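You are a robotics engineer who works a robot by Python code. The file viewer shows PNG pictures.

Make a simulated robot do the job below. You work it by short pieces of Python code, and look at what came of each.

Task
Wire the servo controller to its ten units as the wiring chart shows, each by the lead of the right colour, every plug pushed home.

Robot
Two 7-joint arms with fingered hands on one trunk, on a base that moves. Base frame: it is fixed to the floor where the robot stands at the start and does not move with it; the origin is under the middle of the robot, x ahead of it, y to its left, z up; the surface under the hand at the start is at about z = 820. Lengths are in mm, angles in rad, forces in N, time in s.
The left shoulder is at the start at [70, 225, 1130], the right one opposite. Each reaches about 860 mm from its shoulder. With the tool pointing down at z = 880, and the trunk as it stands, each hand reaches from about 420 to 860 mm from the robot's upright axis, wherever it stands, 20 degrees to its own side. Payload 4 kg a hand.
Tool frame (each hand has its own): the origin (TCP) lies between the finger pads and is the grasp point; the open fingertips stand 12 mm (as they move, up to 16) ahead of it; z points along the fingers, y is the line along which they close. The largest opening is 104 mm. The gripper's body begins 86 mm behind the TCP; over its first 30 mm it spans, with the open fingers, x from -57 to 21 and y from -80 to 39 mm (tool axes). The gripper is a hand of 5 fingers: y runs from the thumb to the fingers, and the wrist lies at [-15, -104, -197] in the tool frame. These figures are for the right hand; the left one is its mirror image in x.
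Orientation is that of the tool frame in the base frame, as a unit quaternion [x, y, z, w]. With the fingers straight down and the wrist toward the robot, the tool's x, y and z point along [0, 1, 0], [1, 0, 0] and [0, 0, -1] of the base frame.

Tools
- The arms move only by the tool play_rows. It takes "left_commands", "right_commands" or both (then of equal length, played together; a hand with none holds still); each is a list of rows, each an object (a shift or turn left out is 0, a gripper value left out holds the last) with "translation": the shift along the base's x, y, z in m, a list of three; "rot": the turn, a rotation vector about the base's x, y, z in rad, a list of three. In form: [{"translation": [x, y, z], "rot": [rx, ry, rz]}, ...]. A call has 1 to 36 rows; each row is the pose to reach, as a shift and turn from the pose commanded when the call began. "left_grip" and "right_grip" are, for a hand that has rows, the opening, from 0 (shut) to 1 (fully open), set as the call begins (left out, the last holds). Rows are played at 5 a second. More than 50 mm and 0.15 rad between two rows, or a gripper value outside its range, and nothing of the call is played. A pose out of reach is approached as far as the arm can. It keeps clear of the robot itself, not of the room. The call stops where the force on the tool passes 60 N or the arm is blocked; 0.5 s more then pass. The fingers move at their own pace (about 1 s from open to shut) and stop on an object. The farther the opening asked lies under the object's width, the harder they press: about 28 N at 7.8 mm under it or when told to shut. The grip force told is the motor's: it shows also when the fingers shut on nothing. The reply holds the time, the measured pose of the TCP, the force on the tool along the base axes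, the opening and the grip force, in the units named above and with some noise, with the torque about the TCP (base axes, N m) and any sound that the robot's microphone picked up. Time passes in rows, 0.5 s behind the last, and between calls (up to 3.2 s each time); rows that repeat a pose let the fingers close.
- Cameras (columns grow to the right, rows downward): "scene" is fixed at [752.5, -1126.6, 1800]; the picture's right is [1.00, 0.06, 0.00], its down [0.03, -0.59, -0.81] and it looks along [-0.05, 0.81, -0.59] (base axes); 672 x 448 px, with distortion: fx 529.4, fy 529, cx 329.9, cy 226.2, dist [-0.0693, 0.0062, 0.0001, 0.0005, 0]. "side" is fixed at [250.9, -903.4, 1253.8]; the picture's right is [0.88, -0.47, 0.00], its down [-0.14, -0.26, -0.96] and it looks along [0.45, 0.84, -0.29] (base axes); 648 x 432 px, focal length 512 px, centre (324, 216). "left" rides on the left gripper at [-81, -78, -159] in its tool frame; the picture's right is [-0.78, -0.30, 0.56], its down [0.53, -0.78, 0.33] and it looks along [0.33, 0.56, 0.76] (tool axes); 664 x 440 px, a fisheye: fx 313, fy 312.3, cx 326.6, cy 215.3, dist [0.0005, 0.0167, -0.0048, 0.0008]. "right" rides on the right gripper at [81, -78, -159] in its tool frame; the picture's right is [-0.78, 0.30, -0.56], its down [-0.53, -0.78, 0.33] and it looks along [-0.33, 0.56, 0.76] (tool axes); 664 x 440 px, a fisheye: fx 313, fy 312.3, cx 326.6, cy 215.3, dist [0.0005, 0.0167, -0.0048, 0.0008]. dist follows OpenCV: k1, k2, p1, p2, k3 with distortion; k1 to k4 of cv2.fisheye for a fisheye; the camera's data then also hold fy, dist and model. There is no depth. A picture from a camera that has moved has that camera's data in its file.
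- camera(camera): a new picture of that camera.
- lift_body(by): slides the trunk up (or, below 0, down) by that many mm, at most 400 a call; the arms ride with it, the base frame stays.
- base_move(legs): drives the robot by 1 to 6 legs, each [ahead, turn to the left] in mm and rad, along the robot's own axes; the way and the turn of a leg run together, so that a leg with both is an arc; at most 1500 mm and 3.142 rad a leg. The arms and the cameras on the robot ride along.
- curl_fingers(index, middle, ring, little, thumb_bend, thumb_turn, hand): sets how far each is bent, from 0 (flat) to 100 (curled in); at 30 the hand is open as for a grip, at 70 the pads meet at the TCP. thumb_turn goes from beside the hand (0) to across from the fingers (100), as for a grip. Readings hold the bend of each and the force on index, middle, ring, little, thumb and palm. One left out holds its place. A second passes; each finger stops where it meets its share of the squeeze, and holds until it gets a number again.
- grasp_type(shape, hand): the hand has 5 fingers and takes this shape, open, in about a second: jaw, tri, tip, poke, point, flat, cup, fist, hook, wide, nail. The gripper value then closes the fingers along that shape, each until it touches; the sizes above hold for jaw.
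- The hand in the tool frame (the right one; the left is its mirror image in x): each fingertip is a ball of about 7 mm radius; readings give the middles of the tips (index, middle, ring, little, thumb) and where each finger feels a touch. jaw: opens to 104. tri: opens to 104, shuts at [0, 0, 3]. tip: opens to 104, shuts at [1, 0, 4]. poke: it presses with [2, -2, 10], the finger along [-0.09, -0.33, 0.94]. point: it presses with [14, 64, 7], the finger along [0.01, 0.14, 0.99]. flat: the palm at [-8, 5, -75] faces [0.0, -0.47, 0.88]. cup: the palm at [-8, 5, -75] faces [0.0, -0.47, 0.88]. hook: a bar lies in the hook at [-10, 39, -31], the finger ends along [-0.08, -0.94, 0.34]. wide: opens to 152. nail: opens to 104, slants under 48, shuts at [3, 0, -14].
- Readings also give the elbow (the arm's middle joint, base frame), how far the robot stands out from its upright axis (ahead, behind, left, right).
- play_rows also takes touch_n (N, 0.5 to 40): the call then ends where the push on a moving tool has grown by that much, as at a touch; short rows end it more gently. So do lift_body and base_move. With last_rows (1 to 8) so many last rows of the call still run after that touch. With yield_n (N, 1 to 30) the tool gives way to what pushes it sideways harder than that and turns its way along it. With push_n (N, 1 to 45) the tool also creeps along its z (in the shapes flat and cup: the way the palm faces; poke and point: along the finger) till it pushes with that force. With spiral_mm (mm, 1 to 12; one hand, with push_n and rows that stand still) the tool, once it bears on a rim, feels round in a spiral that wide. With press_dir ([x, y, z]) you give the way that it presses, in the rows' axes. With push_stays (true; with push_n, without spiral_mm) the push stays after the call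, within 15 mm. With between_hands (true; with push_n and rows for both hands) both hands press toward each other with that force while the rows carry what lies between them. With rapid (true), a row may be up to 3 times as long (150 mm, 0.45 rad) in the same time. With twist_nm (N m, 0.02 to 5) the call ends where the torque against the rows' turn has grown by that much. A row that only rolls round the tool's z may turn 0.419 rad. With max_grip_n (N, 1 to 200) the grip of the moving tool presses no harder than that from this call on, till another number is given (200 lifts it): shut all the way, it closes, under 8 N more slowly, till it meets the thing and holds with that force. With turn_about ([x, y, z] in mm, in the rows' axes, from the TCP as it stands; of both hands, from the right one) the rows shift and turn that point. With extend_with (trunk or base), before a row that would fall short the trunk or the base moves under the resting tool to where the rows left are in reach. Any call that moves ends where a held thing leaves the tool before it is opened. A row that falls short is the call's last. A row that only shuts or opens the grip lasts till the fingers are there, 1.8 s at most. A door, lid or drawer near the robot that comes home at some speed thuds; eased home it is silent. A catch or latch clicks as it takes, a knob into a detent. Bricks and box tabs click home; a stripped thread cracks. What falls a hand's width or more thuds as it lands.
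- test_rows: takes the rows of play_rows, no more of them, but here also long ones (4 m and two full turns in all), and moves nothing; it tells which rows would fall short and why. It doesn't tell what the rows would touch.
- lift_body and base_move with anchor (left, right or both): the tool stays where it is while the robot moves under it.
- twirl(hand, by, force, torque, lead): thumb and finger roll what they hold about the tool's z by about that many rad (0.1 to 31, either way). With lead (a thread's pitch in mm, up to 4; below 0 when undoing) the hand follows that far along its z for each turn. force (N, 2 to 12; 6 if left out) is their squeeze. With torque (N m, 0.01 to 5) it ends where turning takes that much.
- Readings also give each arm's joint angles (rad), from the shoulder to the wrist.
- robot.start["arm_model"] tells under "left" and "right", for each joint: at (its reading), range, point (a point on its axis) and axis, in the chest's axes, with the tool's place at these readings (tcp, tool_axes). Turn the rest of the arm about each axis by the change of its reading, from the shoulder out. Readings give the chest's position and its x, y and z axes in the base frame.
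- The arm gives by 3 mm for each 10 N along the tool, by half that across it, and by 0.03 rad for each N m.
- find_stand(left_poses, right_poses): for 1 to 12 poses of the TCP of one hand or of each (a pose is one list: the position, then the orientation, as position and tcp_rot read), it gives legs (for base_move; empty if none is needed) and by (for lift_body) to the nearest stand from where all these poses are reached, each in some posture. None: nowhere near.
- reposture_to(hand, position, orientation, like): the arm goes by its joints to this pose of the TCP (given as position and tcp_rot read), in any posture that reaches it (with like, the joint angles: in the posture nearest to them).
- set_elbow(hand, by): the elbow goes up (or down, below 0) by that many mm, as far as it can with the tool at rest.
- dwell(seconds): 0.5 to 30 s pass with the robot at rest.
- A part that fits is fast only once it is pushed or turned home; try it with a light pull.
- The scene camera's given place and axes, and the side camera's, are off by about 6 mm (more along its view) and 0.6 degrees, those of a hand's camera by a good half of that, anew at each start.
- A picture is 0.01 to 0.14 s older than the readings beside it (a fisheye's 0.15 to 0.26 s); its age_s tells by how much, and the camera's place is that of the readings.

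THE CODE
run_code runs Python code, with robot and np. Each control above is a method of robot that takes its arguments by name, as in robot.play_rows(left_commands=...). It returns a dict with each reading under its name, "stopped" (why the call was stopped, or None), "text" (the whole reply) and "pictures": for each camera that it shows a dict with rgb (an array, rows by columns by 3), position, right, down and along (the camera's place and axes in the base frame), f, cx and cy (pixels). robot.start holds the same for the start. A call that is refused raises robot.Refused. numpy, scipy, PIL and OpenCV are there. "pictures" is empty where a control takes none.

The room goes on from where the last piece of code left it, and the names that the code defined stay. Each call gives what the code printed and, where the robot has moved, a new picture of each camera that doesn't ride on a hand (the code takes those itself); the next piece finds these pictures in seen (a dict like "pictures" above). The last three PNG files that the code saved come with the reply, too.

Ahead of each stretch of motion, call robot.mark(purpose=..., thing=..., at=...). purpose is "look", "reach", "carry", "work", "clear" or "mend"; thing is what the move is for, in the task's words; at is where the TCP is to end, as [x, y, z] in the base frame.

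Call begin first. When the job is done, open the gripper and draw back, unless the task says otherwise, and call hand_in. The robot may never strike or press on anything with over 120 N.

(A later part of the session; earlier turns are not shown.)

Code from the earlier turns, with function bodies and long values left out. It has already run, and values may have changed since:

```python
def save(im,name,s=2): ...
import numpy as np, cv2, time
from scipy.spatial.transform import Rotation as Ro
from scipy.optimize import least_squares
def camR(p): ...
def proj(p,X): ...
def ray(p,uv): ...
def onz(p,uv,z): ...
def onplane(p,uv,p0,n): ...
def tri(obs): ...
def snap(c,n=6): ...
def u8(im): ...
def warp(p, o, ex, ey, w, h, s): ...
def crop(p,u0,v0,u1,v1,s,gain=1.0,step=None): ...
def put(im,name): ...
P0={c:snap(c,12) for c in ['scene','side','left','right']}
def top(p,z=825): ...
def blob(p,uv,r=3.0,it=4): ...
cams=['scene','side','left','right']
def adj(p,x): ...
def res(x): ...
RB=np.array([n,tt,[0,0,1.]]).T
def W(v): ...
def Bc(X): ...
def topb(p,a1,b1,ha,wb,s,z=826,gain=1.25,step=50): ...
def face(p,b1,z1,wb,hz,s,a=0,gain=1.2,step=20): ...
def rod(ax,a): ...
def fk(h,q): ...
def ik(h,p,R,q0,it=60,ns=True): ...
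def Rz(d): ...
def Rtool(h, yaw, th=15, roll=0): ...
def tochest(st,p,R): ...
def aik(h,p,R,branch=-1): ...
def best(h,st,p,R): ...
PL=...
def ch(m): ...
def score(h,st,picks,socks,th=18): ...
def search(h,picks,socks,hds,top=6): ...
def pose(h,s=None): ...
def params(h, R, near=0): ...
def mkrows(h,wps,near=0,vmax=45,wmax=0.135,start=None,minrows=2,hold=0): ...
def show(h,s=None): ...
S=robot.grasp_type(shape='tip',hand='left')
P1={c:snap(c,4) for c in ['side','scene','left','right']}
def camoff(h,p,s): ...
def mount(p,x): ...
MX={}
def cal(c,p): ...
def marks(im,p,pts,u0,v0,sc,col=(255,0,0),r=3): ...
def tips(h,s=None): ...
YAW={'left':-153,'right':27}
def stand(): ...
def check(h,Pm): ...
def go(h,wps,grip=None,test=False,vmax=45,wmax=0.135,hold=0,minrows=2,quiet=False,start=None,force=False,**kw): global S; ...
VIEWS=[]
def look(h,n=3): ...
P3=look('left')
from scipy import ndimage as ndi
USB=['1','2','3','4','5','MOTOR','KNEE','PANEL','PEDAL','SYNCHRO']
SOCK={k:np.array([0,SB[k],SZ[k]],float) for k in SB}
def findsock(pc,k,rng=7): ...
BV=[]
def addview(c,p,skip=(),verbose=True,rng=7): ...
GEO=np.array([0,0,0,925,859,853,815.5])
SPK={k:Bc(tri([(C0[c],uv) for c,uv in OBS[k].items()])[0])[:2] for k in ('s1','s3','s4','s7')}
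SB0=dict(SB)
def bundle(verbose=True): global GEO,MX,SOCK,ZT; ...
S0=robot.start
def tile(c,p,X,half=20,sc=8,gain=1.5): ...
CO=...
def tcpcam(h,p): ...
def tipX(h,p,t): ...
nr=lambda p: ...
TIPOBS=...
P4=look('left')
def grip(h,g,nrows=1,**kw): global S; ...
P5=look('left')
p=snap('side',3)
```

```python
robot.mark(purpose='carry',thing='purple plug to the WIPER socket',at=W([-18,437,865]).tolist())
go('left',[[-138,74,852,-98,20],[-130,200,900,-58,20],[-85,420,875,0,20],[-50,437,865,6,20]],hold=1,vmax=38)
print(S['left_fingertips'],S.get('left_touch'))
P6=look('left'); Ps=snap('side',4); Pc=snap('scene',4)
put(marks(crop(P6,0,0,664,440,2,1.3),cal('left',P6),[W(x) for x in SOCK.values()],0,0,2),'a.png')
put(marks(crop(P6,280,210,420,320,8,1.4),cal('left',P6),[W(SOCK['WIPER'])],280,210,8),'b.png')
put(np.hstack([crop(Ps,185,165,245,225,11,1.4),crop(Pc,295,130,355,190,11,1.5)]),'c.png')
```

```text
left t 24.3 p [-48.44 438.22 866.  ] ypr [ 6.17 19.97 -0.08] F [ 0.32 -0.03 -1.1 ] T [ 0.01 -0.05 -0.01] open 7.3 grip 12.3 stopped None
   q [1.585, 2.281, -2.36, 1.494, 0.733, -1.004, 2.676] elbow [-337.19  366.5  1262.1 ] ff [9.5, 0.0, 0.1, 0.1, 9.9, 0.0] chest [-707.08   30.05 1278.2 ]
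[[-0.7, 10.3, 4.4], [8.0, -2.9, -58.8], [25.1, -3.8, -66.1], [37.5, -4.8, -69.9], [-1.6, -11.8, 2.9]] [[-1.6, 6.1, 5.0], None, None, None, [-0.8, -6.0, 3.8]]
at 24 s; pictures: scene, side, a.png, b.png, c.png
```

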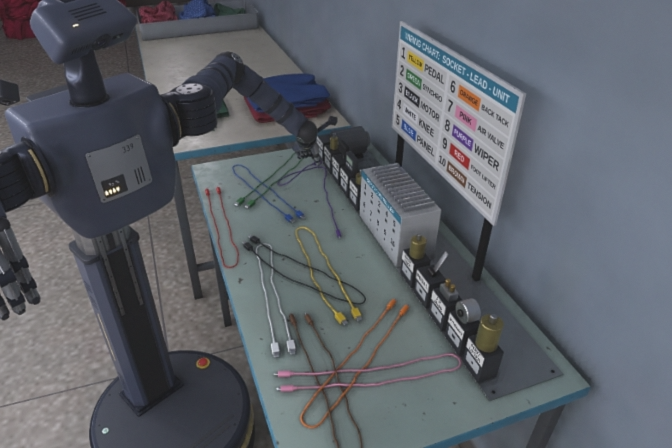

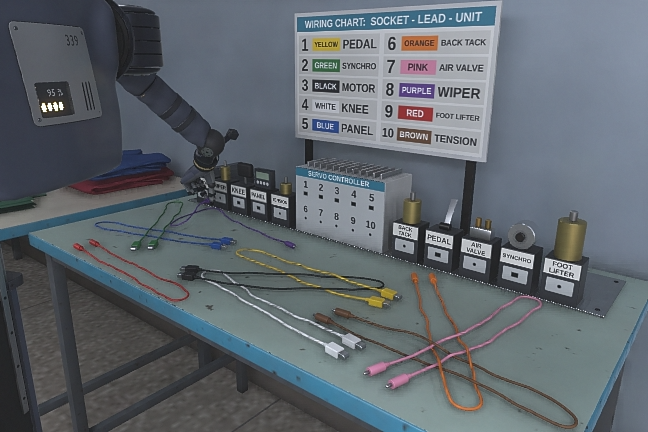

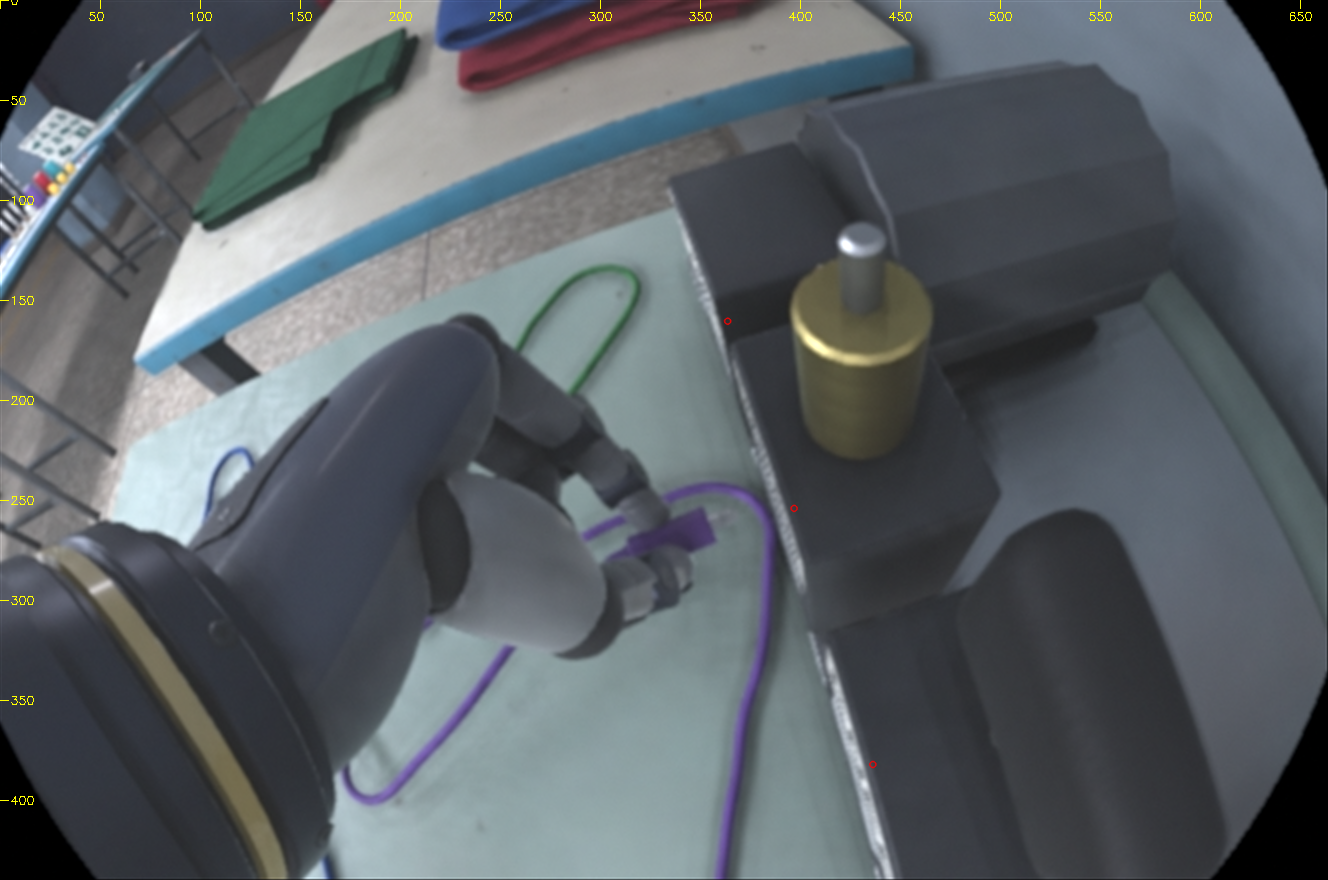

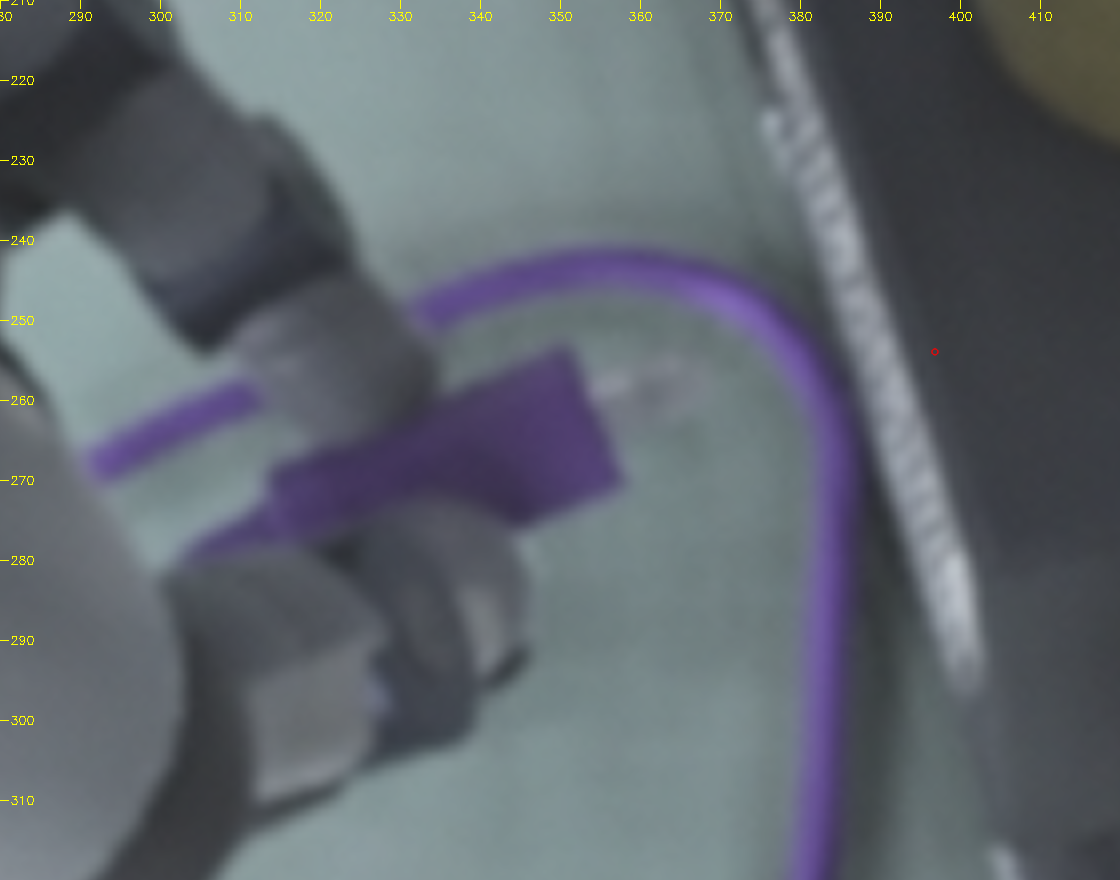

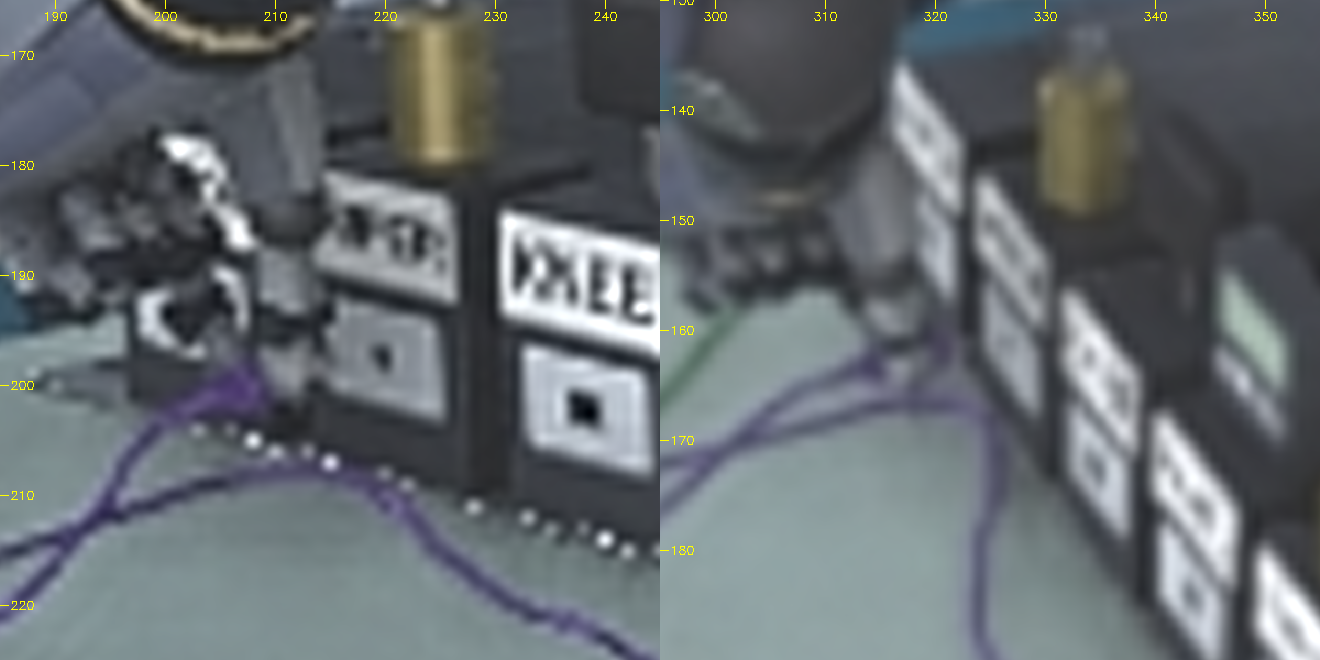

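```python
for v in VIEWS:
    o,Rm=camoff('left',v,v['S']); s_=v['S']; R=Ro.from_quat(s_['left_tcp_rot']).as_matrix()
    st=(Bc(s_['chest position']))
    q=np.array(s_['left_joint angles']); pf,Rf,_,_=fk('left',q); ca=np.array(s_['chest axes']).T
    print(o,np.degrees(Ro.from_matrix(Rm.T@CO['left'][1]).as_rotvec()),'fk-read',RB.T@(ca@pf+s_['chest position']-np.array(s_['left_position'])),np.degrees(Ro.from_matrix(ca@Rf@R.T).as_rotvec()))
for i in range(3):
    p=robot.camera(camera='left')['pictures']['left']; print(p['position'],p['along'])
print(Bc(cal('left',P6)['position']),Bc(P6['position']))
put(np.hstack([topb(cal('left',P6),110,580,220,260,2.6,910,1.8,20),topb(P6,110,580,220,260,2.6,910,1.8,20)]),'a.png')
put(crop(P6,320,80,520,340,4,2.2),'b.png')
```

```text
[ -80.68  -76.68 -160.36] [-0.01  0.08  0.08] fk-read [1.87 1.24 0.48] [-0.03  0.01 -0.09]
[ -80.52  -78.11 -160.37] [-0.21 -0.01 -0.05] fk-read [ 0.08  1.45 -0.44] [-0.02 -0.18  0.13]
[ -80.56  -77.7  -160.36] [-0.14  0.02 -0.03] fk-read [-0.38  1.78 -0.85] [ 0.06 -0.04  0.04]
[ -81.54  -79.68 -157.19] [-0.11  0.08  0.07] fk-read [ 0.41 -1.33 -1.61] [0.08 0.11 0.01]
[ 681.7  472.4 1041.7] [-0.32  0.46 -0.83]
[ 681.7  472.4 1041.7] [-0.32  0.46 -0.83]
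[ 681.7  472.4 1041.7] [-0.32  0.46 -0.83]
[ -15.41  359.85 1041.42] [ -17.11  361.7  1041.7 ]
at 24 s; pictures: a.png, b.png
```

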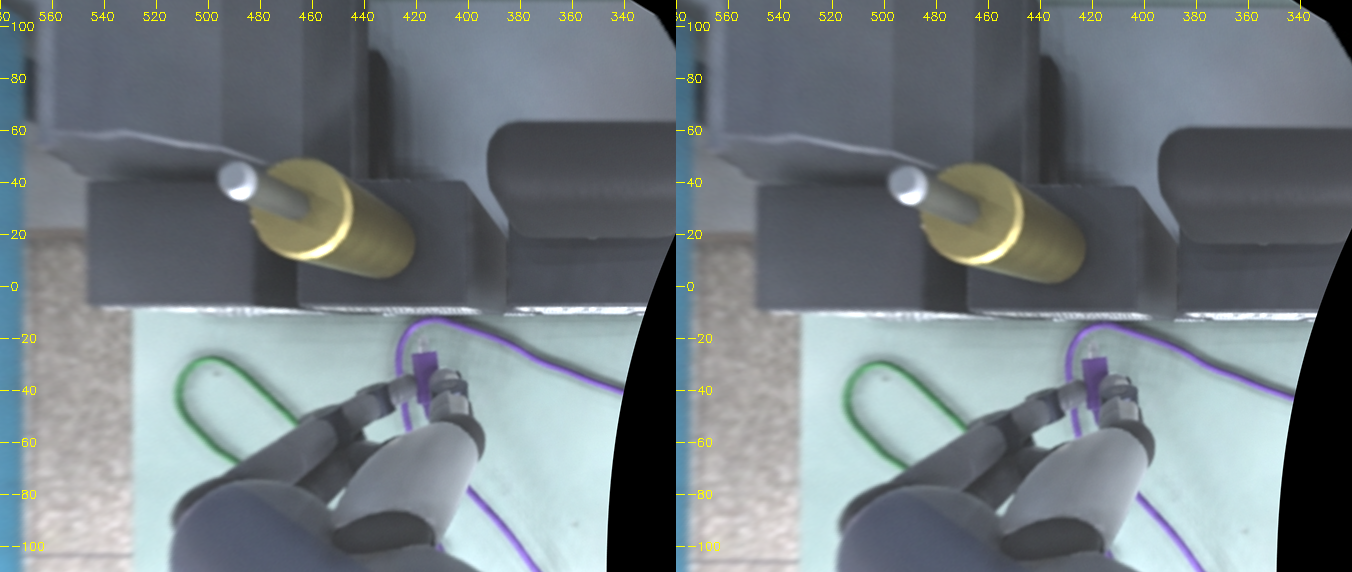

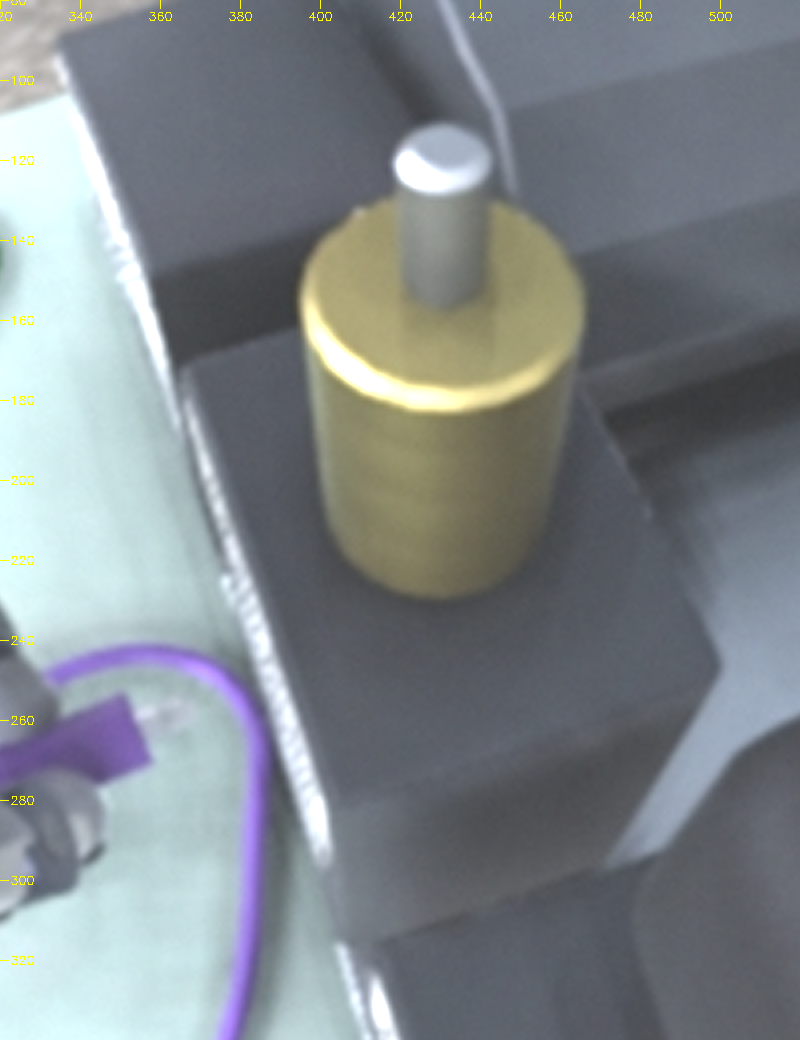

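```python
BV.append(('left',nr(P6),{'WIPER:fl':(365.5,173),'WIPER:fr':(402.5,283),'MOTOR:fl':(334.5,91),'MOTOR:fr':(358.5,150),'KNEE:fl':(413,316),'pinW':(430.5,119.5)}))
BV[1][2].update({'pinW':(224.7,160.5),'FOOT:fl':(544.5,256.3),'FOOT:fr':(582,264.5),'SYNCHRO:fl':(500.5,246.3),'SYNCHRO:fr':(534.3,253.7),'AIR:fl':(461.3,237.2),'AIR:fr':(491.8,244),'PEDAL:fr':(452.8,235),'BACK:fl':(392.3,221.5)})
addview('left',P4)
FREE={'pinW':np.array([20,437,968.])}
UG=np.array([32.5,90.])
def bundle(verbose=True,tipw=0.0,zt=(820.6,0.5)):
    global MX,GEO,SOCK,ZT,UG,PTS
    sk=list(SOCK); spn=list(SPK); fr=list(FREE)
    def unpack(x):
        mx={c:x[6*i:6*i+6] for i,c in enumerate(cams)}; g=x[24:31]; ug=x[31:33]; i=33; db=x[i:i+len(sk)]; i+=len(sk); sp=x[i:i+2*len(spn)].reshape(-1,2); i+=2*len(spn); f3=x[i:].reshape(-1,3)
        pts={}
        for k,d in zip(sk,db):
            b=SB0[k]+d+g[1]; pts[k]=np.array([g[0]-g[2]*b/1000,b,g[3] if k in USB[:5] else g[4] if k.isdigit() else g[5]])
            if not k.isdigit():
                pts[k+':fl']=np.array([pts[k][0],b+ug[0],g[6]+ug[1]]); pts[k+':fr']=np.array([pts[k][0],b-ug[0],g[6]+ug[1]])
        for k,q in zip(spn,sp): pts[k]=np.r_[q,g[6]]
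        for k,q in zip(fr,f3): pts[k]=q
        return mx,g,ug,db,pts
    def res(x,parts=False):
        mx,g,ug,db,pts=unpack(x); r=[]
        for c,p,d in BV:
            if not d: r.append(np.zeros(0)); continue
            sg=np.array([0.7 if (':' in k or k in FREE) else 0.25 for k in d])[:,None]
            e=proj(mount(p,mx[c]),W(np.array([pts[k] for k in d])))-np.array(list(d.values())); r.append((e if parts else e/sg).ravel())
        for c,p,X,uv,sg in TIPOBS: r.append((proj(mount(p,mx[c]),X)-uv)*(1 if parts else tipw/sg))
        if parts: return r
        for i,c in enumerate(cams):
            s_=1 if i<2 else 0.55; r.append(mx[c][:3]/(4*s_)); r.append(mx[c][3:]/(0.007*s_))
        r.append(db/0.3); r.append([(g[6]-zt[0])/zt[1]])
        return np.concatenate(r)
    x0=np.r_[np.concatenate([MX[c] for c in cams]),GEO,UG,np.zeros(len(sk)),np.concatenate([SPK[k] for k in spn]),np.concatenate([FREE[k] for k in fr])]
    sol=least_squares(res,x0,loss='soft_l1',f_scale=2,x_scale=np.r_[np.tile([1,1,1,.001,.001,.001],4),np.ones(len(x0)-24)])
    mx,g,ug,db,pts=unpack(sol.x); MX=mx; GEO=g; ZT=g[6]; UG=ug; PTS=pts
    for k in sk: SOCK[k]=pts[k]
    for k in fr: FREE[k]=pts[k]
    if verbose:
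        for c in cams: print(c,mx[c][:3],np.degrees(mx[c][3:]))
        rr=res(sol.x,True)
        print('geo',g,ug,'db',db); print('rms px',[round(float(np.sqrt(np.mean(e**2))),2) if len(e) else None for e in rr[:len(BV)]])
        return rr
rr=bundle(); print(rr[8].reshape(-1,2)); print([ (t[0],np.round(e,1).tolist()) for t,e in zip(TIPOBS,rr[len(BV):])])
```

```text
1 [1.8 0.4]; 2 [1.5 0.5]; 6 [2.2 0.1]; 7 [1.6 0.3]; 8 [1.2 0.3]; 9 [0.8 0.5]; 10 [0.5 0.6]; PANEL [ 5.6 -0.6]; TENSION [ 3.6 -0.4]; BACK [0.1 0.7]; 
scene [7.72 2.05 2.88] [ 0.02  0.32 -0.24]
side [ 1.22 -0.71 -3.99] [-0.01 -0.11 -0.58]
left [ 4.28 -1.2  -3.27] [-0.15 -0.02 -0.25]
right [ 6.58  0.69 -3.3 ] [0.06 0.35 0.39]
geo [ -4.18  -5.23   0.61 931.52 866.11 859.56 820.57] [32.75 88.3 ] db [-0.43 -0.42 -0.57 -0.28 -0.11 -0.02 -0.34 -0.21 -0.04  0.15 -0.61 -0.61  0.32  0.5  -0.14  0.29  0.47  0.74  1.42  1.58]
rms px [0.15, 0.3, 0.38, 0.13, 0.28, 0.11, 0.47, 0.38, 0.73, 0.74]
[[ 0.1  -0.9 ]
 [ 0.55 -1.09]
 [-0.41 -1.36]
 [-1.03  0.26]
 [ 0.92  0.38]
 [ 0.02  0.01]]
[('left', [-0.7, 3.4]), ('left', [0.2, 2.3]), ('right', [-9.1, 2.4]), ('right', [-10.2, 0.7]), ('right', [-8.9, 1.4]), ('side', [-2.8, 2.3]), ('side', [-0.6, 2.2]), ('side', [-4.8, 2.0]), ('side', [-0.1, 0.7]), ('scene', [0.7, 0.1]), ('scene', [0.2, -0.7]), ('scene', [0.9, 1.1])]
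at 24 s; pictures: none, as the robot has not moved
```

```python
def rep(h,p):
    q,R=tcpcam(h,p); print('cam',Bc(q),params(h,RB.T@R,YAW[h]),'read',Bc(S[h+'_position']),params(h,pose(h)[1],YAW[h]),'chest',Bc(S['chest position']),S[h+'_fingertips'][0],S[h+'_fingertips'][4],S[h+'_joint angles'])
rep('left',P6)
for i in range(3):
    S=robot.dwell(seconds=0.5); p=look('left',1); rep('left',p)
    a=cv2.cvtColor(P6['rgb'],cv2.COLOR_RGB2GRAY)[100:300,360:560]; b=cv2.cvtColor(p['rgb'],cv2.COLOR_RGB2GRAY)[100:300,360:560]
    print('   shift',cv2.phaseCorrelate(a.astype(np.float64),b.astype(np.float64))[0], S['left_touch'], S['left_grip_force'])
```

```text
cam [-46.95 437.   864.64] [ 6.14 19.9   0.05] read [-48.44 438.22 866.  ] [ 6.17 19.97 -0.08] chest [-707.08   30.05 1278.2 ] [-0.7, 10.3, 4.4] [-1.6, -11.8, 2.9] [1.585, 2.281, -2.36, 1.494, 0.733, -1.004, 2.676]
cam [-47.25 436.81 864.76] [ 6.11 19.91  0.07] read [-48.89 438.19 866.  ] [ 6.19 19.89  0.06] chest [-707.18   30.09 1278.3 ] [-0.6, 9.0, 2.7] [-1.6, -11.8, 2.9] [1.585, 2.281, -2.361, 1.496, 0.731, -1.004, 2.677]
   shift (0.9747430632963869, 0.7938207144222531) [[-1.0, 4.9, 4.9], None, None, None, [-0.8, -5.3, 4.2]] 12.6
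cam [-47.42 436.99 864.77] [ 6.12 19.91  0.08] read [-48.94 438.32 866.  ] [ 6.19 19.89  0.06] chest [-707.18   30.09 1278.3 ] [-0.6, 9.0, 2.7] [-1.6, -11.8, 2.9] [1.585, 2.281, -2.361, 1.496, 0.731, -1.004, 2.677]
   shift (1.21459271259819, 0.7877087793466586) [[-1.0, 5.3, 4.8], None, None, None, [-0.9, -6.2, 3.8]] 12.6
cam [-47.42 436.98 864.77] [ 6.12 19.91  0.08] read [-48.94 438.32 866.  ] [ 6.19 19.89  0.06] chest [-707.18   30.09 1278.3 ] [-0.6, 9.0, 2.7] [-1.6, -11.8, 2.9] [1.585, 2.281, -2.361, 1.496, 0.731, -1.004, 2.677]
   shift (1.2048343254322447, 0.7347476620978881) [[0.3, 5.0, 5.3], None, None, None, [-0.4, -6.1, 3.3]] 12.5
at 26 s; pictures: scene, side
```

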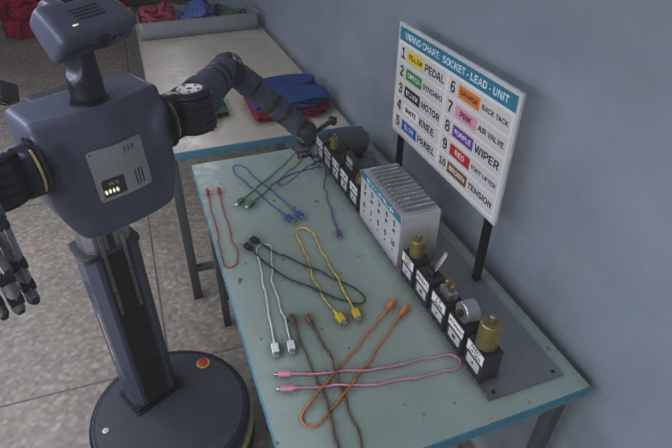

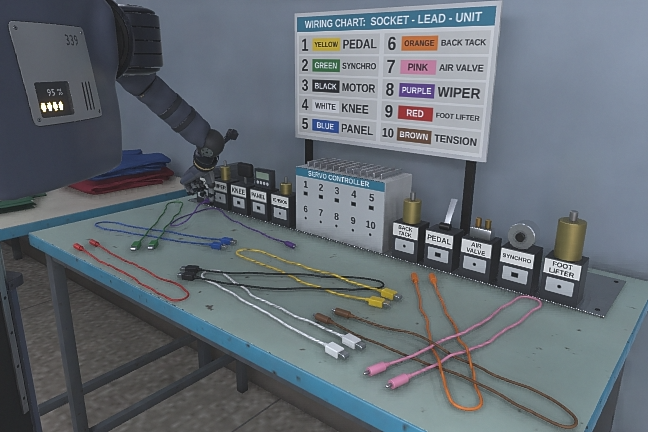

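```python
def pert(p,x):
    # x: shift (bench axes, mm), turn (bench axes, rad) about the camera
    q=dict(p); q['position']=p['position']+RB@x[:3]; R=Ro.from_rotvec(RB@x[3:6]).as_matrix()
    for k in ['right','down','along']: q[k]=R@p[k]
    return q
PV={}
from scipy.sparse import lil_matrix
def bundle(verbose=True,tipw=0.0,zt=(820.3,0.7),st=0.7,sr=0.0012):
    global MX,GEO,SOCK,ZT,UG,PTS,PV
    sk=list(SOCK); spn=list(SPK); fr=list(FREE); hv=[i for i,v in enumerate(BV) if v[0] in('left','right')]
    def unpack(x):
        mx={c:x[6*i:6*i+6] for i,c in enumerate(cams)}; g=x[24:31]; ug=x[31:35]; i=35; db=x[i:i+len(sk)]; i+=len(sk); sp=x[i:i+2*len(spn)].reshape(-1,2); i+=2*len(spn); f3=x[i:i+3*len(fr)].reshape(-1,3); i+=3*len(fr); pv=dict(zip(hv,x[i:].reshape(-1,6)))
        pts={}
        for k,d in zip(sk,db):
            b=(SB0[k]*(1+ug[2]/1000) if k.isdigit() else SB0[k]+np.sign(SB0[k])*(ug[3]*(abs(SB0[k])-194)/330))+d+g[1]; pts[k]=np.array([g[0]-g[2]*b/1000,b,g[3] if k in USB[:5] else g[4] if k.isdigit() else g[5]])
            if not k.isdigit():
                pts[k+':fl']=np.array([pts[k][0],b+ug[0],g[6]+ug[1]]); pts[k+':fr']=np.array([pts[k][0],b-ug[0],g[6]+ug[1]])
        for k,q in zip(spn,sp): pts[k]=np.r_[q,g[6]]
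        for k,q in zip(fr,f3): pts[k]=q
        return mx,g,ug,db,pts,pv
    def res(x,parts=False):
        mx,g,ug,db,pts,pv=unpack(x); r=[]
        for j,(c,p,d) in enumerate(BV):
            if not d: r.append(np.zeros(0)); continue
            sg=np.array([0.7 if (':' in k or k in FREE) else 0.25 for k in d])[:,None]
            pc=mount(p,mx[c]); pc=pert(pc,pv[j]) if j in pv else pc
            e=proj(pc,W(np.array([pts[k] for k in d])))-np.array(list(d.values())); r.append((e if parts else e/sg).ravel())
        for c,p,X,uv,sg in TIPOBS: r.append((proj(mount(p,mx[c]),X)-uv)*(1 if parts else tipw/sg))
        if parts: return r
        for i,c in enumerate(cams):
            s_=1 if i<2 else 0.55; r.append(mx[c][:3]/(4*s_)); r.append(mx[c][3:]/(0.007*s_))
        r.append(db/np.array([0.1 if k.isdigit() else 0.4 for k in sk])); r.append([(g[6]-zt[0])/zt[1]]); r.append(ug[2:]/5)
        for v in pv.values(): r.append(v[:3]/st); r.append(v[3:]/sr)
        return np.concatenate(r)
    x0=np.r_[np.concatenate([MX[c] for c in cams]),GEO,UG,np.zeros(len(sk)),np.concatenate([SPK[k] for k in spn]),np.concatenate([FREE[k] for k in fr]),np.concatenate([PV.get(j,np.zeros(6)) for j in hv])]
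    xs=np.r_[np.tile([1,1,1,.001,.001,.001],4),np.ones(len(x0)-24-6*len(hv)),np.tile([1,1,1,.001,.001,.001],len(hv))]
    sol=least_squares(res,x0,loss='soft_l1',f_scale=2.5,x_scale=xs,max_nfev=25)
    mx,g,ug,db,pts,pv=unpack(sol.x); MX=mx; GEO=g; ZT=g[6]; UG=ug; PTS=pts; PV=pv
    for k in sk: SOCK[k]=pts[k]
    for k in fr: FREE[k]=pts[k]
    rr=res(sol.x,True)
    if verbose:
        for c in cams: print(c,mx[c][:3],np.degrees(mx[c][3:]))
        print('geo',g,ug,'db',db)
        for j,e in enumerate(rr[:len(BV)]): print(j,BV[j][0],len(e)//2,round(float(np.sqrt(np.mean(e**2))),2) if len(e) else None,(pv[j][:3],np.degrees(pv[j][3:])) if j in pv else '')
    return rr
UG=np.r_[UG[:2],0,0]
rr=bundle(); print(rr[8].reshape(-1,2)); print(dict(zip(BV[9][2],np.round(rr[9].reshape(-1,2),1).tolist()))); print([ (t[0],np.round(e,1).tolist()) for t,e in zip(TIPOBS,rr[len(BV):])])
```

```text
scene [ 5.46 -1.12  5.89] [-0.12  0.36 -0.24]
side [-2.08 -0.59 -1.37] [-0.07 -0.04 -0.62]
left [ 2.63 -0.46 -2.67] [-0.29  0.18 -0.32]
right [ 4.33  1.59 -2.02] [0.11 0.3  0.31]
geo [ -4.99  -3.85   1.33 929.64 864.36 858.22 819.9 ] [32.55 88.83 -5.11 -3.  ] db [-0.01 -0.02 -0.01 -0.   -0.01 -0.   -0.01  0.   -0.01  0.01  0.04 -0.33  0.48  0.28 -0.87  0.73  0.41  0.17  0.13 -0.17]
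0 scene 21 0.13 
1 side 33 0.17 
2 left 20 0.16 (array([-0.48, -0.  ,  0.6 ]), array([ 0.  , -0.01,  0.01]))
3 right 20 0.06 (array([-0.25, -0.15,  0.33]), array([-0.  , -0.03, -0.02]))
4 left 4 0.07 (array([ 0.15, -0.21,  0.06]), array([-0.  , -0.02, -0.04]))
5 right 2 0.05 (array([-0.03, -0.06, -0.04]), array([-0.01,  0.01, -0.01]))
6 left 7 0.09 (array([-0.53,  0.21,  1.  ]), array([ 0.01, -0.01,  0.06]))
7 left 13 0.05 (array([-0.15,  0.5 , -0.87]), array([-0.03,  0.04,  0.04]))
8 left 6 0.57 (array([0.44, 0.06, 0.63]), array([ 0.02, -0.01,  0.03]))
9 left 10 0.11 (array([ 0.76, -0.45, -1.55]), array([-0.01,  0.03, -0.1 ]))
[[ 0.15 -0.12]
 [ 0.31 -0.63]
 [-0.39 -0.86]
 [-1.1   0.92]
 [ 0.61  0.32]
 [ 0.05  0.02]]
{'1': [-0.1, -0.1], '2': [-0.0, -0.1], '6': [-0.0, 0.0], '7': [0.0, 0.1], '8': [-0.0, 0.0], '9': [-0.0, 0.0], '10': [-0.0, 0.1], 'PANEL': [0.4, -0.3], 'TENSION': [-0.1, 0.1], 'BACK': [0.0, 0.1]}
[('left', [0.6, 1.6]), ('left', [1.8, 0.6]), ('right', [-5.6, 1.3]), ('right', [-6.5, 0.6]), ('right', [-5.5, 0.4]), ('side', [-0.8, 0.9]), ('side', [1.4, 1.1]), ('side', [-2.3, 1.0]), ('side', [0.5, 0.1]), ('scene', [1.1, -0.2]), ('scene', [0.6, -0.3]), ('scene', [1.2, 0.7])]
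at 26 s; pictures: none, as the robot has not moved
```

```python
rr=bundle(verbose=False,tipw=0.6); print(GEO,UG,MX)
from scipy.spatial import ConvexHull
DIM={'barrel':[27,13,13],'usb':[27,20,13]}
KIND={c:('usb' if c in('yellow','green','black','white','blue') else 'barrel') for c in PL}
DISC={'purple':[.5,-1,.5],'orange':[1,-.3,-.7],'red':[1,-.5,-.5],'pink':[1,-1,0],'brown':[1,-.4,-.6],'yellow':[.6,.4,-1],'green':[-.7,1,-.5],'blue':[-.5,-.5,1],'white':[.33,.33,.33],'black':[-.33,-.33,-.33]}
def Rplug(x): return Ro.from_euler('ZYX',[x[3],-x[4],x[5]],degrees=True).as_matrix()   # yaw, nose-up pitch, roll
def plugpts(kind,dim=None):
    L,w,hh=dim or DIM[kind]
    if kind=='usb': return np.array([[a,b,c] for a in(0,-L) for b in(-w/2,w/2) for c in(-hh/2,hh/2)])
    t=np.linspace(0,2*np.pi,48,endpoint=False); return np.array([[a,w/2*np.cos(u),w/2*np.sin(u)] for a in(0,-L) for u in t])
def contour(pc,kind,x,dim=None,step=1.5):
    M=plugpts(kind,dim); uv=proj(pc,W(x[:3]+M@Rplug(x).T)); hv=ConvexHull(uv).vertices; P_,N_=[],[]; acc=0
    for i,j in zip(hv,np.roll(hv,-1)):
        d=uv[j]-uv[i]; l=np.linalg.norm(d); nn=np.array([d[1],-d[0]])/l
        if l>4:
            m=min(2.0,l/3)
            for s_ in np.arange(m,l-m+1e-6,step): P_.append(M[i]+(M[j]-M[i])*s_/l); N_.append(nn)
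        else:
            acc+=l
            if acc>=step: acc=0; P_.append((M[i]+M[j])/2); N_.append(nn)
    return np.array(P_),np.array(N_),uv[hv]
def edges(pc,col,uv,N_,rng):
    g=(pc['rgb'].astype(np.float32)@np.array(DISC[col],np.float32)); s_=np.arange(-rng-1,rng+1.01,0.25)
    Q=(uv[:,None]+N_[:,None]*s_[None,:,None]).astype(np.float32)
    pr=cv2.remap(g,Q[...,0],Q[...,1],cv2.INTER_CUBIC); gr=-np.gradient(ndi.gaussian_filter1d(pr,1.5,axis=1),0.25,axis=1)
    off=[];st=[]
    for q in gr:
        i=4+np.argmax(q[4:-4]*np.exp(-0.5*(s_[4:-4]/(rng*1.2))**2)); w=np.clip(q-0.4*q[i],0,None)*(abs(s_-s_[i])<=2)
        off.append((w*s_).sum()/max(w.sum(),1e-6)); st.append(q[i])
    return np.array(off),np.array(st)
def fingermask(h,pc,s_):
    # true where the hand may hide the plug
    m=np.zeros(pc['rgb'].shape[:2],np.uint8); q,R=tcpcam(h,pc['raw']) if 'raw' in pc else tcpcam(h,pc); pr=cal(h,pc.get('raw',pc)); T=np.array(s_[h+'_fingertips'])
    for t,e,r0,r1 in [(T[0],[0,9,-16],8.5,9.5),(T[4],[0,-10,-16],9.5,11),(T[4]+[0,-10,-16],[0,-18,-30],11,13)]:
        for f in np.linspace(0,1,6):
            X=q+R@(t+f*np.array(e)); uv=proj(pr,X); cv2.circle(m,(int(round(uv[0])),int(round(uv[1]))),int((r0+(r1-r0)*f)*313/np.linalg.norm(X-pr['position'])),1,-1)
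    return m
def fitplug(views,col,x0,sig,dim=None,fitdim=False,extra=None,rngs=(5,3,2,2)):
    kind=KIND[col]; x0=np.array(x0,float); x=x0.copy(); d0=np.array(dim or DIM[kind],float); d=d0.copy(); sig=np.array(sig,float)
    for rng in rngs:
        D=[]
        for pc,mask,wt in views:
            P_,N_,_=contour(pc,kind,x,list(d),1.5 if pc.get('model')=='fisheye' else 0.8); uv=proj(pc,W(x[:3]+P_@Rplug(x).T)); off,st=edges(pc,col,uv,N_,rng if pc.get('model')=='fisheye' else min(rng,2))
            T=uv+N_*off[:,None]; ok=st>0.3*np.percentile(st,75)
            if mask is not None:
                ii=np.clip(np.round(T).astype(int),0,[mask.shape[1]-1,mask.shape[0]-1]); jj=np.clip(np.round(uv).astype(int),0,[mask.shape[1]-1,mask.shape[0]-1]); ok&=(mask[ii[:,1],ii[:,0]]==0)&(mask[jj[:,1],jj[:,0]]==0)
            D.append((pc,P_[ok]/d,N_[ok],T[ok],wt))
        def res(y):
            dd=np.array([y[6],y[7],y[7] if kind=='barrel' else y[8]])
            r=[((proj(pc,W(y[:3]+(P_*dd)@Rplug(y).T))-T)*N_).sum(1)*wt/0.4 for pc,P_,N_,T,wt in D]
            return np.concatenate(r)
        def full(y):
            r=res(y); r=np.sign(r)*np.sqrt(2*np.log1p(r*r/2))
            return np.r_[r,(y[:6]-x0)/sig,(y[6:]-d0)/(1.0 if fitdim else 1e-3),extra(y) if extra else []]
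        sol=least_squares(full,np.r_[x,d]); x=sol.x[:6]; d=sol.x[6:].copy()
        if kind=='barrel': d[2]=d[1]
    cov=np.linalg.inv(sol.jac.T@sol.jac)
    return dict(x=x,dim=d,D=D,rms=np.sqrt(np.mean(res(sol.x)**2))*0.4,n=len(res(sol.x)),sd=np.sqrt(np.diag(cov))[:6],kind=kind,cov=cov[:6,:6])
def drawfit(pc,f,half=(45,35),sc=6,gain=1.4,i=0,extra=()):
    x=f['x']; c=proj(pc,W(x[:3]+Rplug(x)@[-8,0,0])); u0,v0=int(c[0])-half[0],int(c[1])-half[1]
    im=crop(pc,u0,v0,u0+2*half[0],v0+2*half[1],sc,gain,20 if sc<9 else 10)
    _,_,hull=contour(pc,f['kind'],x,list(f['dim'])); cv2.polylines(im,[np.round((hull-[u0,v0])*sc*16).astype(np.int32)],True,(255,255,0),1,cv2.LINE_AA,4)
    if i is not None:
        for t in f['D'][i][3]: cv2.circle(im,(int((t[0]-u0)*sc),int((t[1]-v0)*sc)),1,(0,255,255),-1)
    return marks(im,pc,[W(x[:3]+Rplug(x)@[10.5,0,0])]+[W(e) for e in extra],u0,v0,sc)
def refine(h,p,pts={},verbose=True,rng=5):
    pc=cal(h,p); d=dict(pts)
    for k in SOCK:
        r=findsock(pc,k,rng)
        if r and k not in SKIP: d[k]=r[0]
    X=W(np.array([PTS[k] for k in d])) if d else np.zeros((0,3)); U=np.array(list(d.values())).reshape(-1,2); sg=np.array([0.6 if(':' in k or k in FREE) else 0.2 for k in d])[:,None]
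    sol=least_squares(lambda x:np.r_[((proj(pert(pc,x),X)-U)/sg).ravel() if d else [],x[:3]/0.8,x[3:]/0.0013],np.zeros(6),x_scale=[1,1,1,.001,.001,.001],loss='soft_l1',f_scale=2)
    q=pert(pc,sol.x); q['raw']=nr(p); q['dx']=sol.x; q['feat']=d
    if verbose: print('refine',list(d),sol.x[:3],np.degrees(sol.x[3:]),'res',np.round(np.abs(proj(q,X)-U).max(),2) if d else None)
    return q
SKIP=set()
R4=refine('left',P4); R5=refine('left',P5); R6=refine('left',P6,BV[8][2])
f4=fitplug([(R4,fingermask('left',R4,P4['S']),1)],'purple',[-140.5,55,ZT+6.5,-99,0,0],[5,5,.01,10,.01,.01],fitdim=True); print(f4['x'],f4['dim'],f4['rms'],f4['n'])
DIM['barrel']=list(f4['dim'])
f5=fitplug([(R5,fingermask('left',R5,P5['S']),1)],'purple',[-140.5,55,ZT+6.5,-105,0,0],[5,5,.01,10,.01,.01]); print(f5['x'],f5['rms'],f5['n'])
def carryover(x,pa,pb):
    Ra=RB.T@camR(pa).T;Rb=RB.T@camR(pb).T; M=Rb@Ra.T; R=M@Rplug(x); e=Ro.from_matrix(R).as_euler('ZYX',degrees=True)
    return np.r_[Bc(pb['position'])+M@(x[:3]-Bc(pa['position'])),e[0],-e[1],e[2]]
x6=carryover(f5['x'],R5,R6); print('carried',x6)
f6=fitplug([(R6,fingermask('left',R6,P6['S']),1)],'purple',x6+[0,2,0,8,0,0],[3,3,3,10,10,.01]); print(f6['x'],f6['sd'],f6['rms'],f6['n'])
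f6b=fitplug([(R6,fingermask('left',R6,P6['S']),1)],'purple',x6+[0,2,0,8,0,0],[3,3,.1,10,.1,.01]); print(f6b['x'],f6b['sd'],f6b['rms'],f6b['n'])
print(SOCK['WIPER'])
Cs=cal('side',Ps);Cc=cal('scene',Pc)
put(np.vstack([np.hstack([drawfit(R4,f4),drawfit(R5,f5)]),np.hstack([drawfit(R6,f6b),drawfit(Cs,f6b,(18,14),15,1.5,None,[SOCK['WIPER']])])]),'a.png')
put(drawfit(Cc,f6b,(18,14),15,1.5,None,[SOCK['WIPER']]),'b.png')
```

```text
[ -5.17  -3.73   0.63 928.63 863.43 857.31 819.37] [32.49 88.39 -6.21 -3.66] {'scene': array([ 5.95, -1.19,  8.62, -0.  ,  0.01, -0.  ]), 'side': array([-2.92, -0.57,  0.38, -0.  , -0.  , -0.01]), 'left': array([ 3.06,  0.33, -1.62, -0.  ,  0.  , -0.01]), 'right': array([ 0.7 ,  2.22, -1.67,  0.  ,  0.01,  0.01])}
refine ['1', '2', '6', '7', '8', '9', '10', 'PANEL', 'TENSION', 'BACK'] [ 1.01 -0.21 -1.31] [-0.    0.02 -0.11] res 0.3
refine ['1', '2', '6', '7', '8', '9', '10', 'PANEL', 'TENSION', 'BACK'] [ 0.87  0.15 -1.33] [-0.03  0.03 -0.09] res 0.33
refine ['WIPER:fl', 'WIPER:fr', 'MOTOR:fl', 'MOTOR:fr', 'KNEE:fl', 'pinW'] [ 0.52 -0.03  0.76] [ 0.03 -0.01  0.04] res 1.03
[-142.37   54.93  825.87 -100.67   -0.      0.  ] [26.65 12.4  12.4 ] 0.27279595042485144 65
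[-141.7    54.98  825.87 -108.78   -0.      0.  ] 0.32682929797563226 31
carried [-28.65 436.25 858.36  -3.46  -0.29  -0.07]
[-28.07 439.48 858.4    6.09   2.25  -0.07] [0.31 0.54 1.31 1.35 2.48 0.01] 0.27102976641533255 30
[-27.85 439.52 858.37   7.23  -0.28  -0.07] [0.08 0.11 0.1  0.55 0.1  0.01] 0.2672714812954213 31
[ -5.44 434.21 857.31]
at 26 s; pictures: a.png, b.png
```

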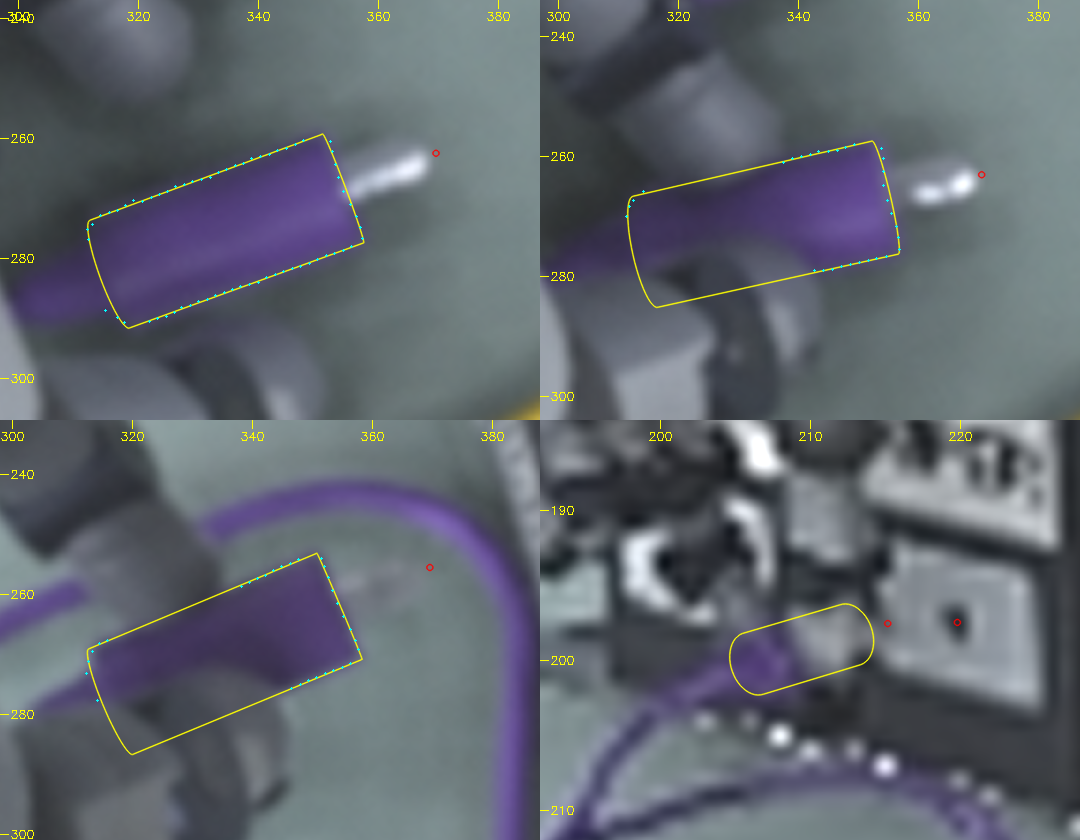

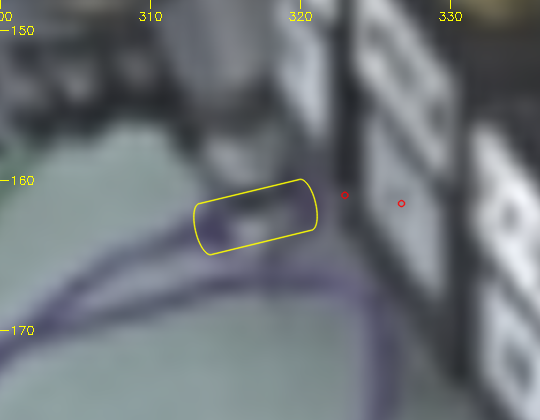

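```python
def hp(h,pc):
    q,R=tcpcam(h,pc['raw']); raw=pc['raw']; c=cal(h,raw); M=camR(pc).T@camR(c)
    return Bc(pc['position']+M@(q-c['position'])),RB.T@M@R
def handfor(h,pc,x,xt):
    p,R=hp(h,pc); M=Rplug(xt)@Rplug(x).T
    return np.r_[np.array(xt[:3])+M@(p-x[:3]),params(h,M@R,xt[3])]
PIN={'barrel':9.5,'usb':11}
x=f6b['x'].copy(); x[2]-=0.2; x[4]=0.5; x[3]=6.8; x[5]=0
sk=SOCK['WIPER']
w=handfor('left',R6,x,[sk[0]-12.5,sk[1],sk[2],0,0,0]); print(hp('left',R6)[0],w)
go('left',[w],start=hp('left',R6),vmax=6,wmax=0.06,hold=1)
P7=look('left'); Ps=snap('side',4); Pc=snap('scene',4)
pc=cal('left',P7)
put(marks(crop(P7,300,70,500,340,4,2.0),pc,[W(PTS[k]) for k in BV[8][2]]+[W(sk)],300,70,4),'a.png')
R7=pert(pc,R6['dx']); R7['raw']=nr(P7)
f7=fitplug([(R7,fingermask('left',R7,S),1)],'purple',carryover(x,R6,R7),[3,3,.1,10,.1,.01]); print(f7['x'],f7['rms'],f7['n'],sk)
put(np.hstack([drawfit(R7,f7,extra=[sk]),drawfit(cal('side',Ps),f7,(18,14),15,1.5,None,[sk])]),'b.png')
```

```text
[-46.45 437.04 865.42] [-36.63 433.96 864.73  -0.62  19.41   0.07]
left t 26.7 p [-40.04 436.5  863.4 ] ypr [-0.7  19.42 -0.31] F [-0.8  -0.09  0.2 ] T [-0.   -0.01  0.01] open 7.7 grip 12.6 stopped None
   q [1.569, 2.285, -2.368, 1.484, 0.702, -0.909, 2.604] elbow [-335.71  367.18 1265.4 ] ff [10.0, 0.0, 0.0, 0.0, 10.4, 0.0] chest [-707.18   30.09 1278.3 ]
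[-20.24 436.51 856.98   2.1   -0.19  -0.17] 0.2584019532560872 32 [ -5.44 434.21 857.31]
at 27 s; pictures: scene, side, a.png, b.png
```

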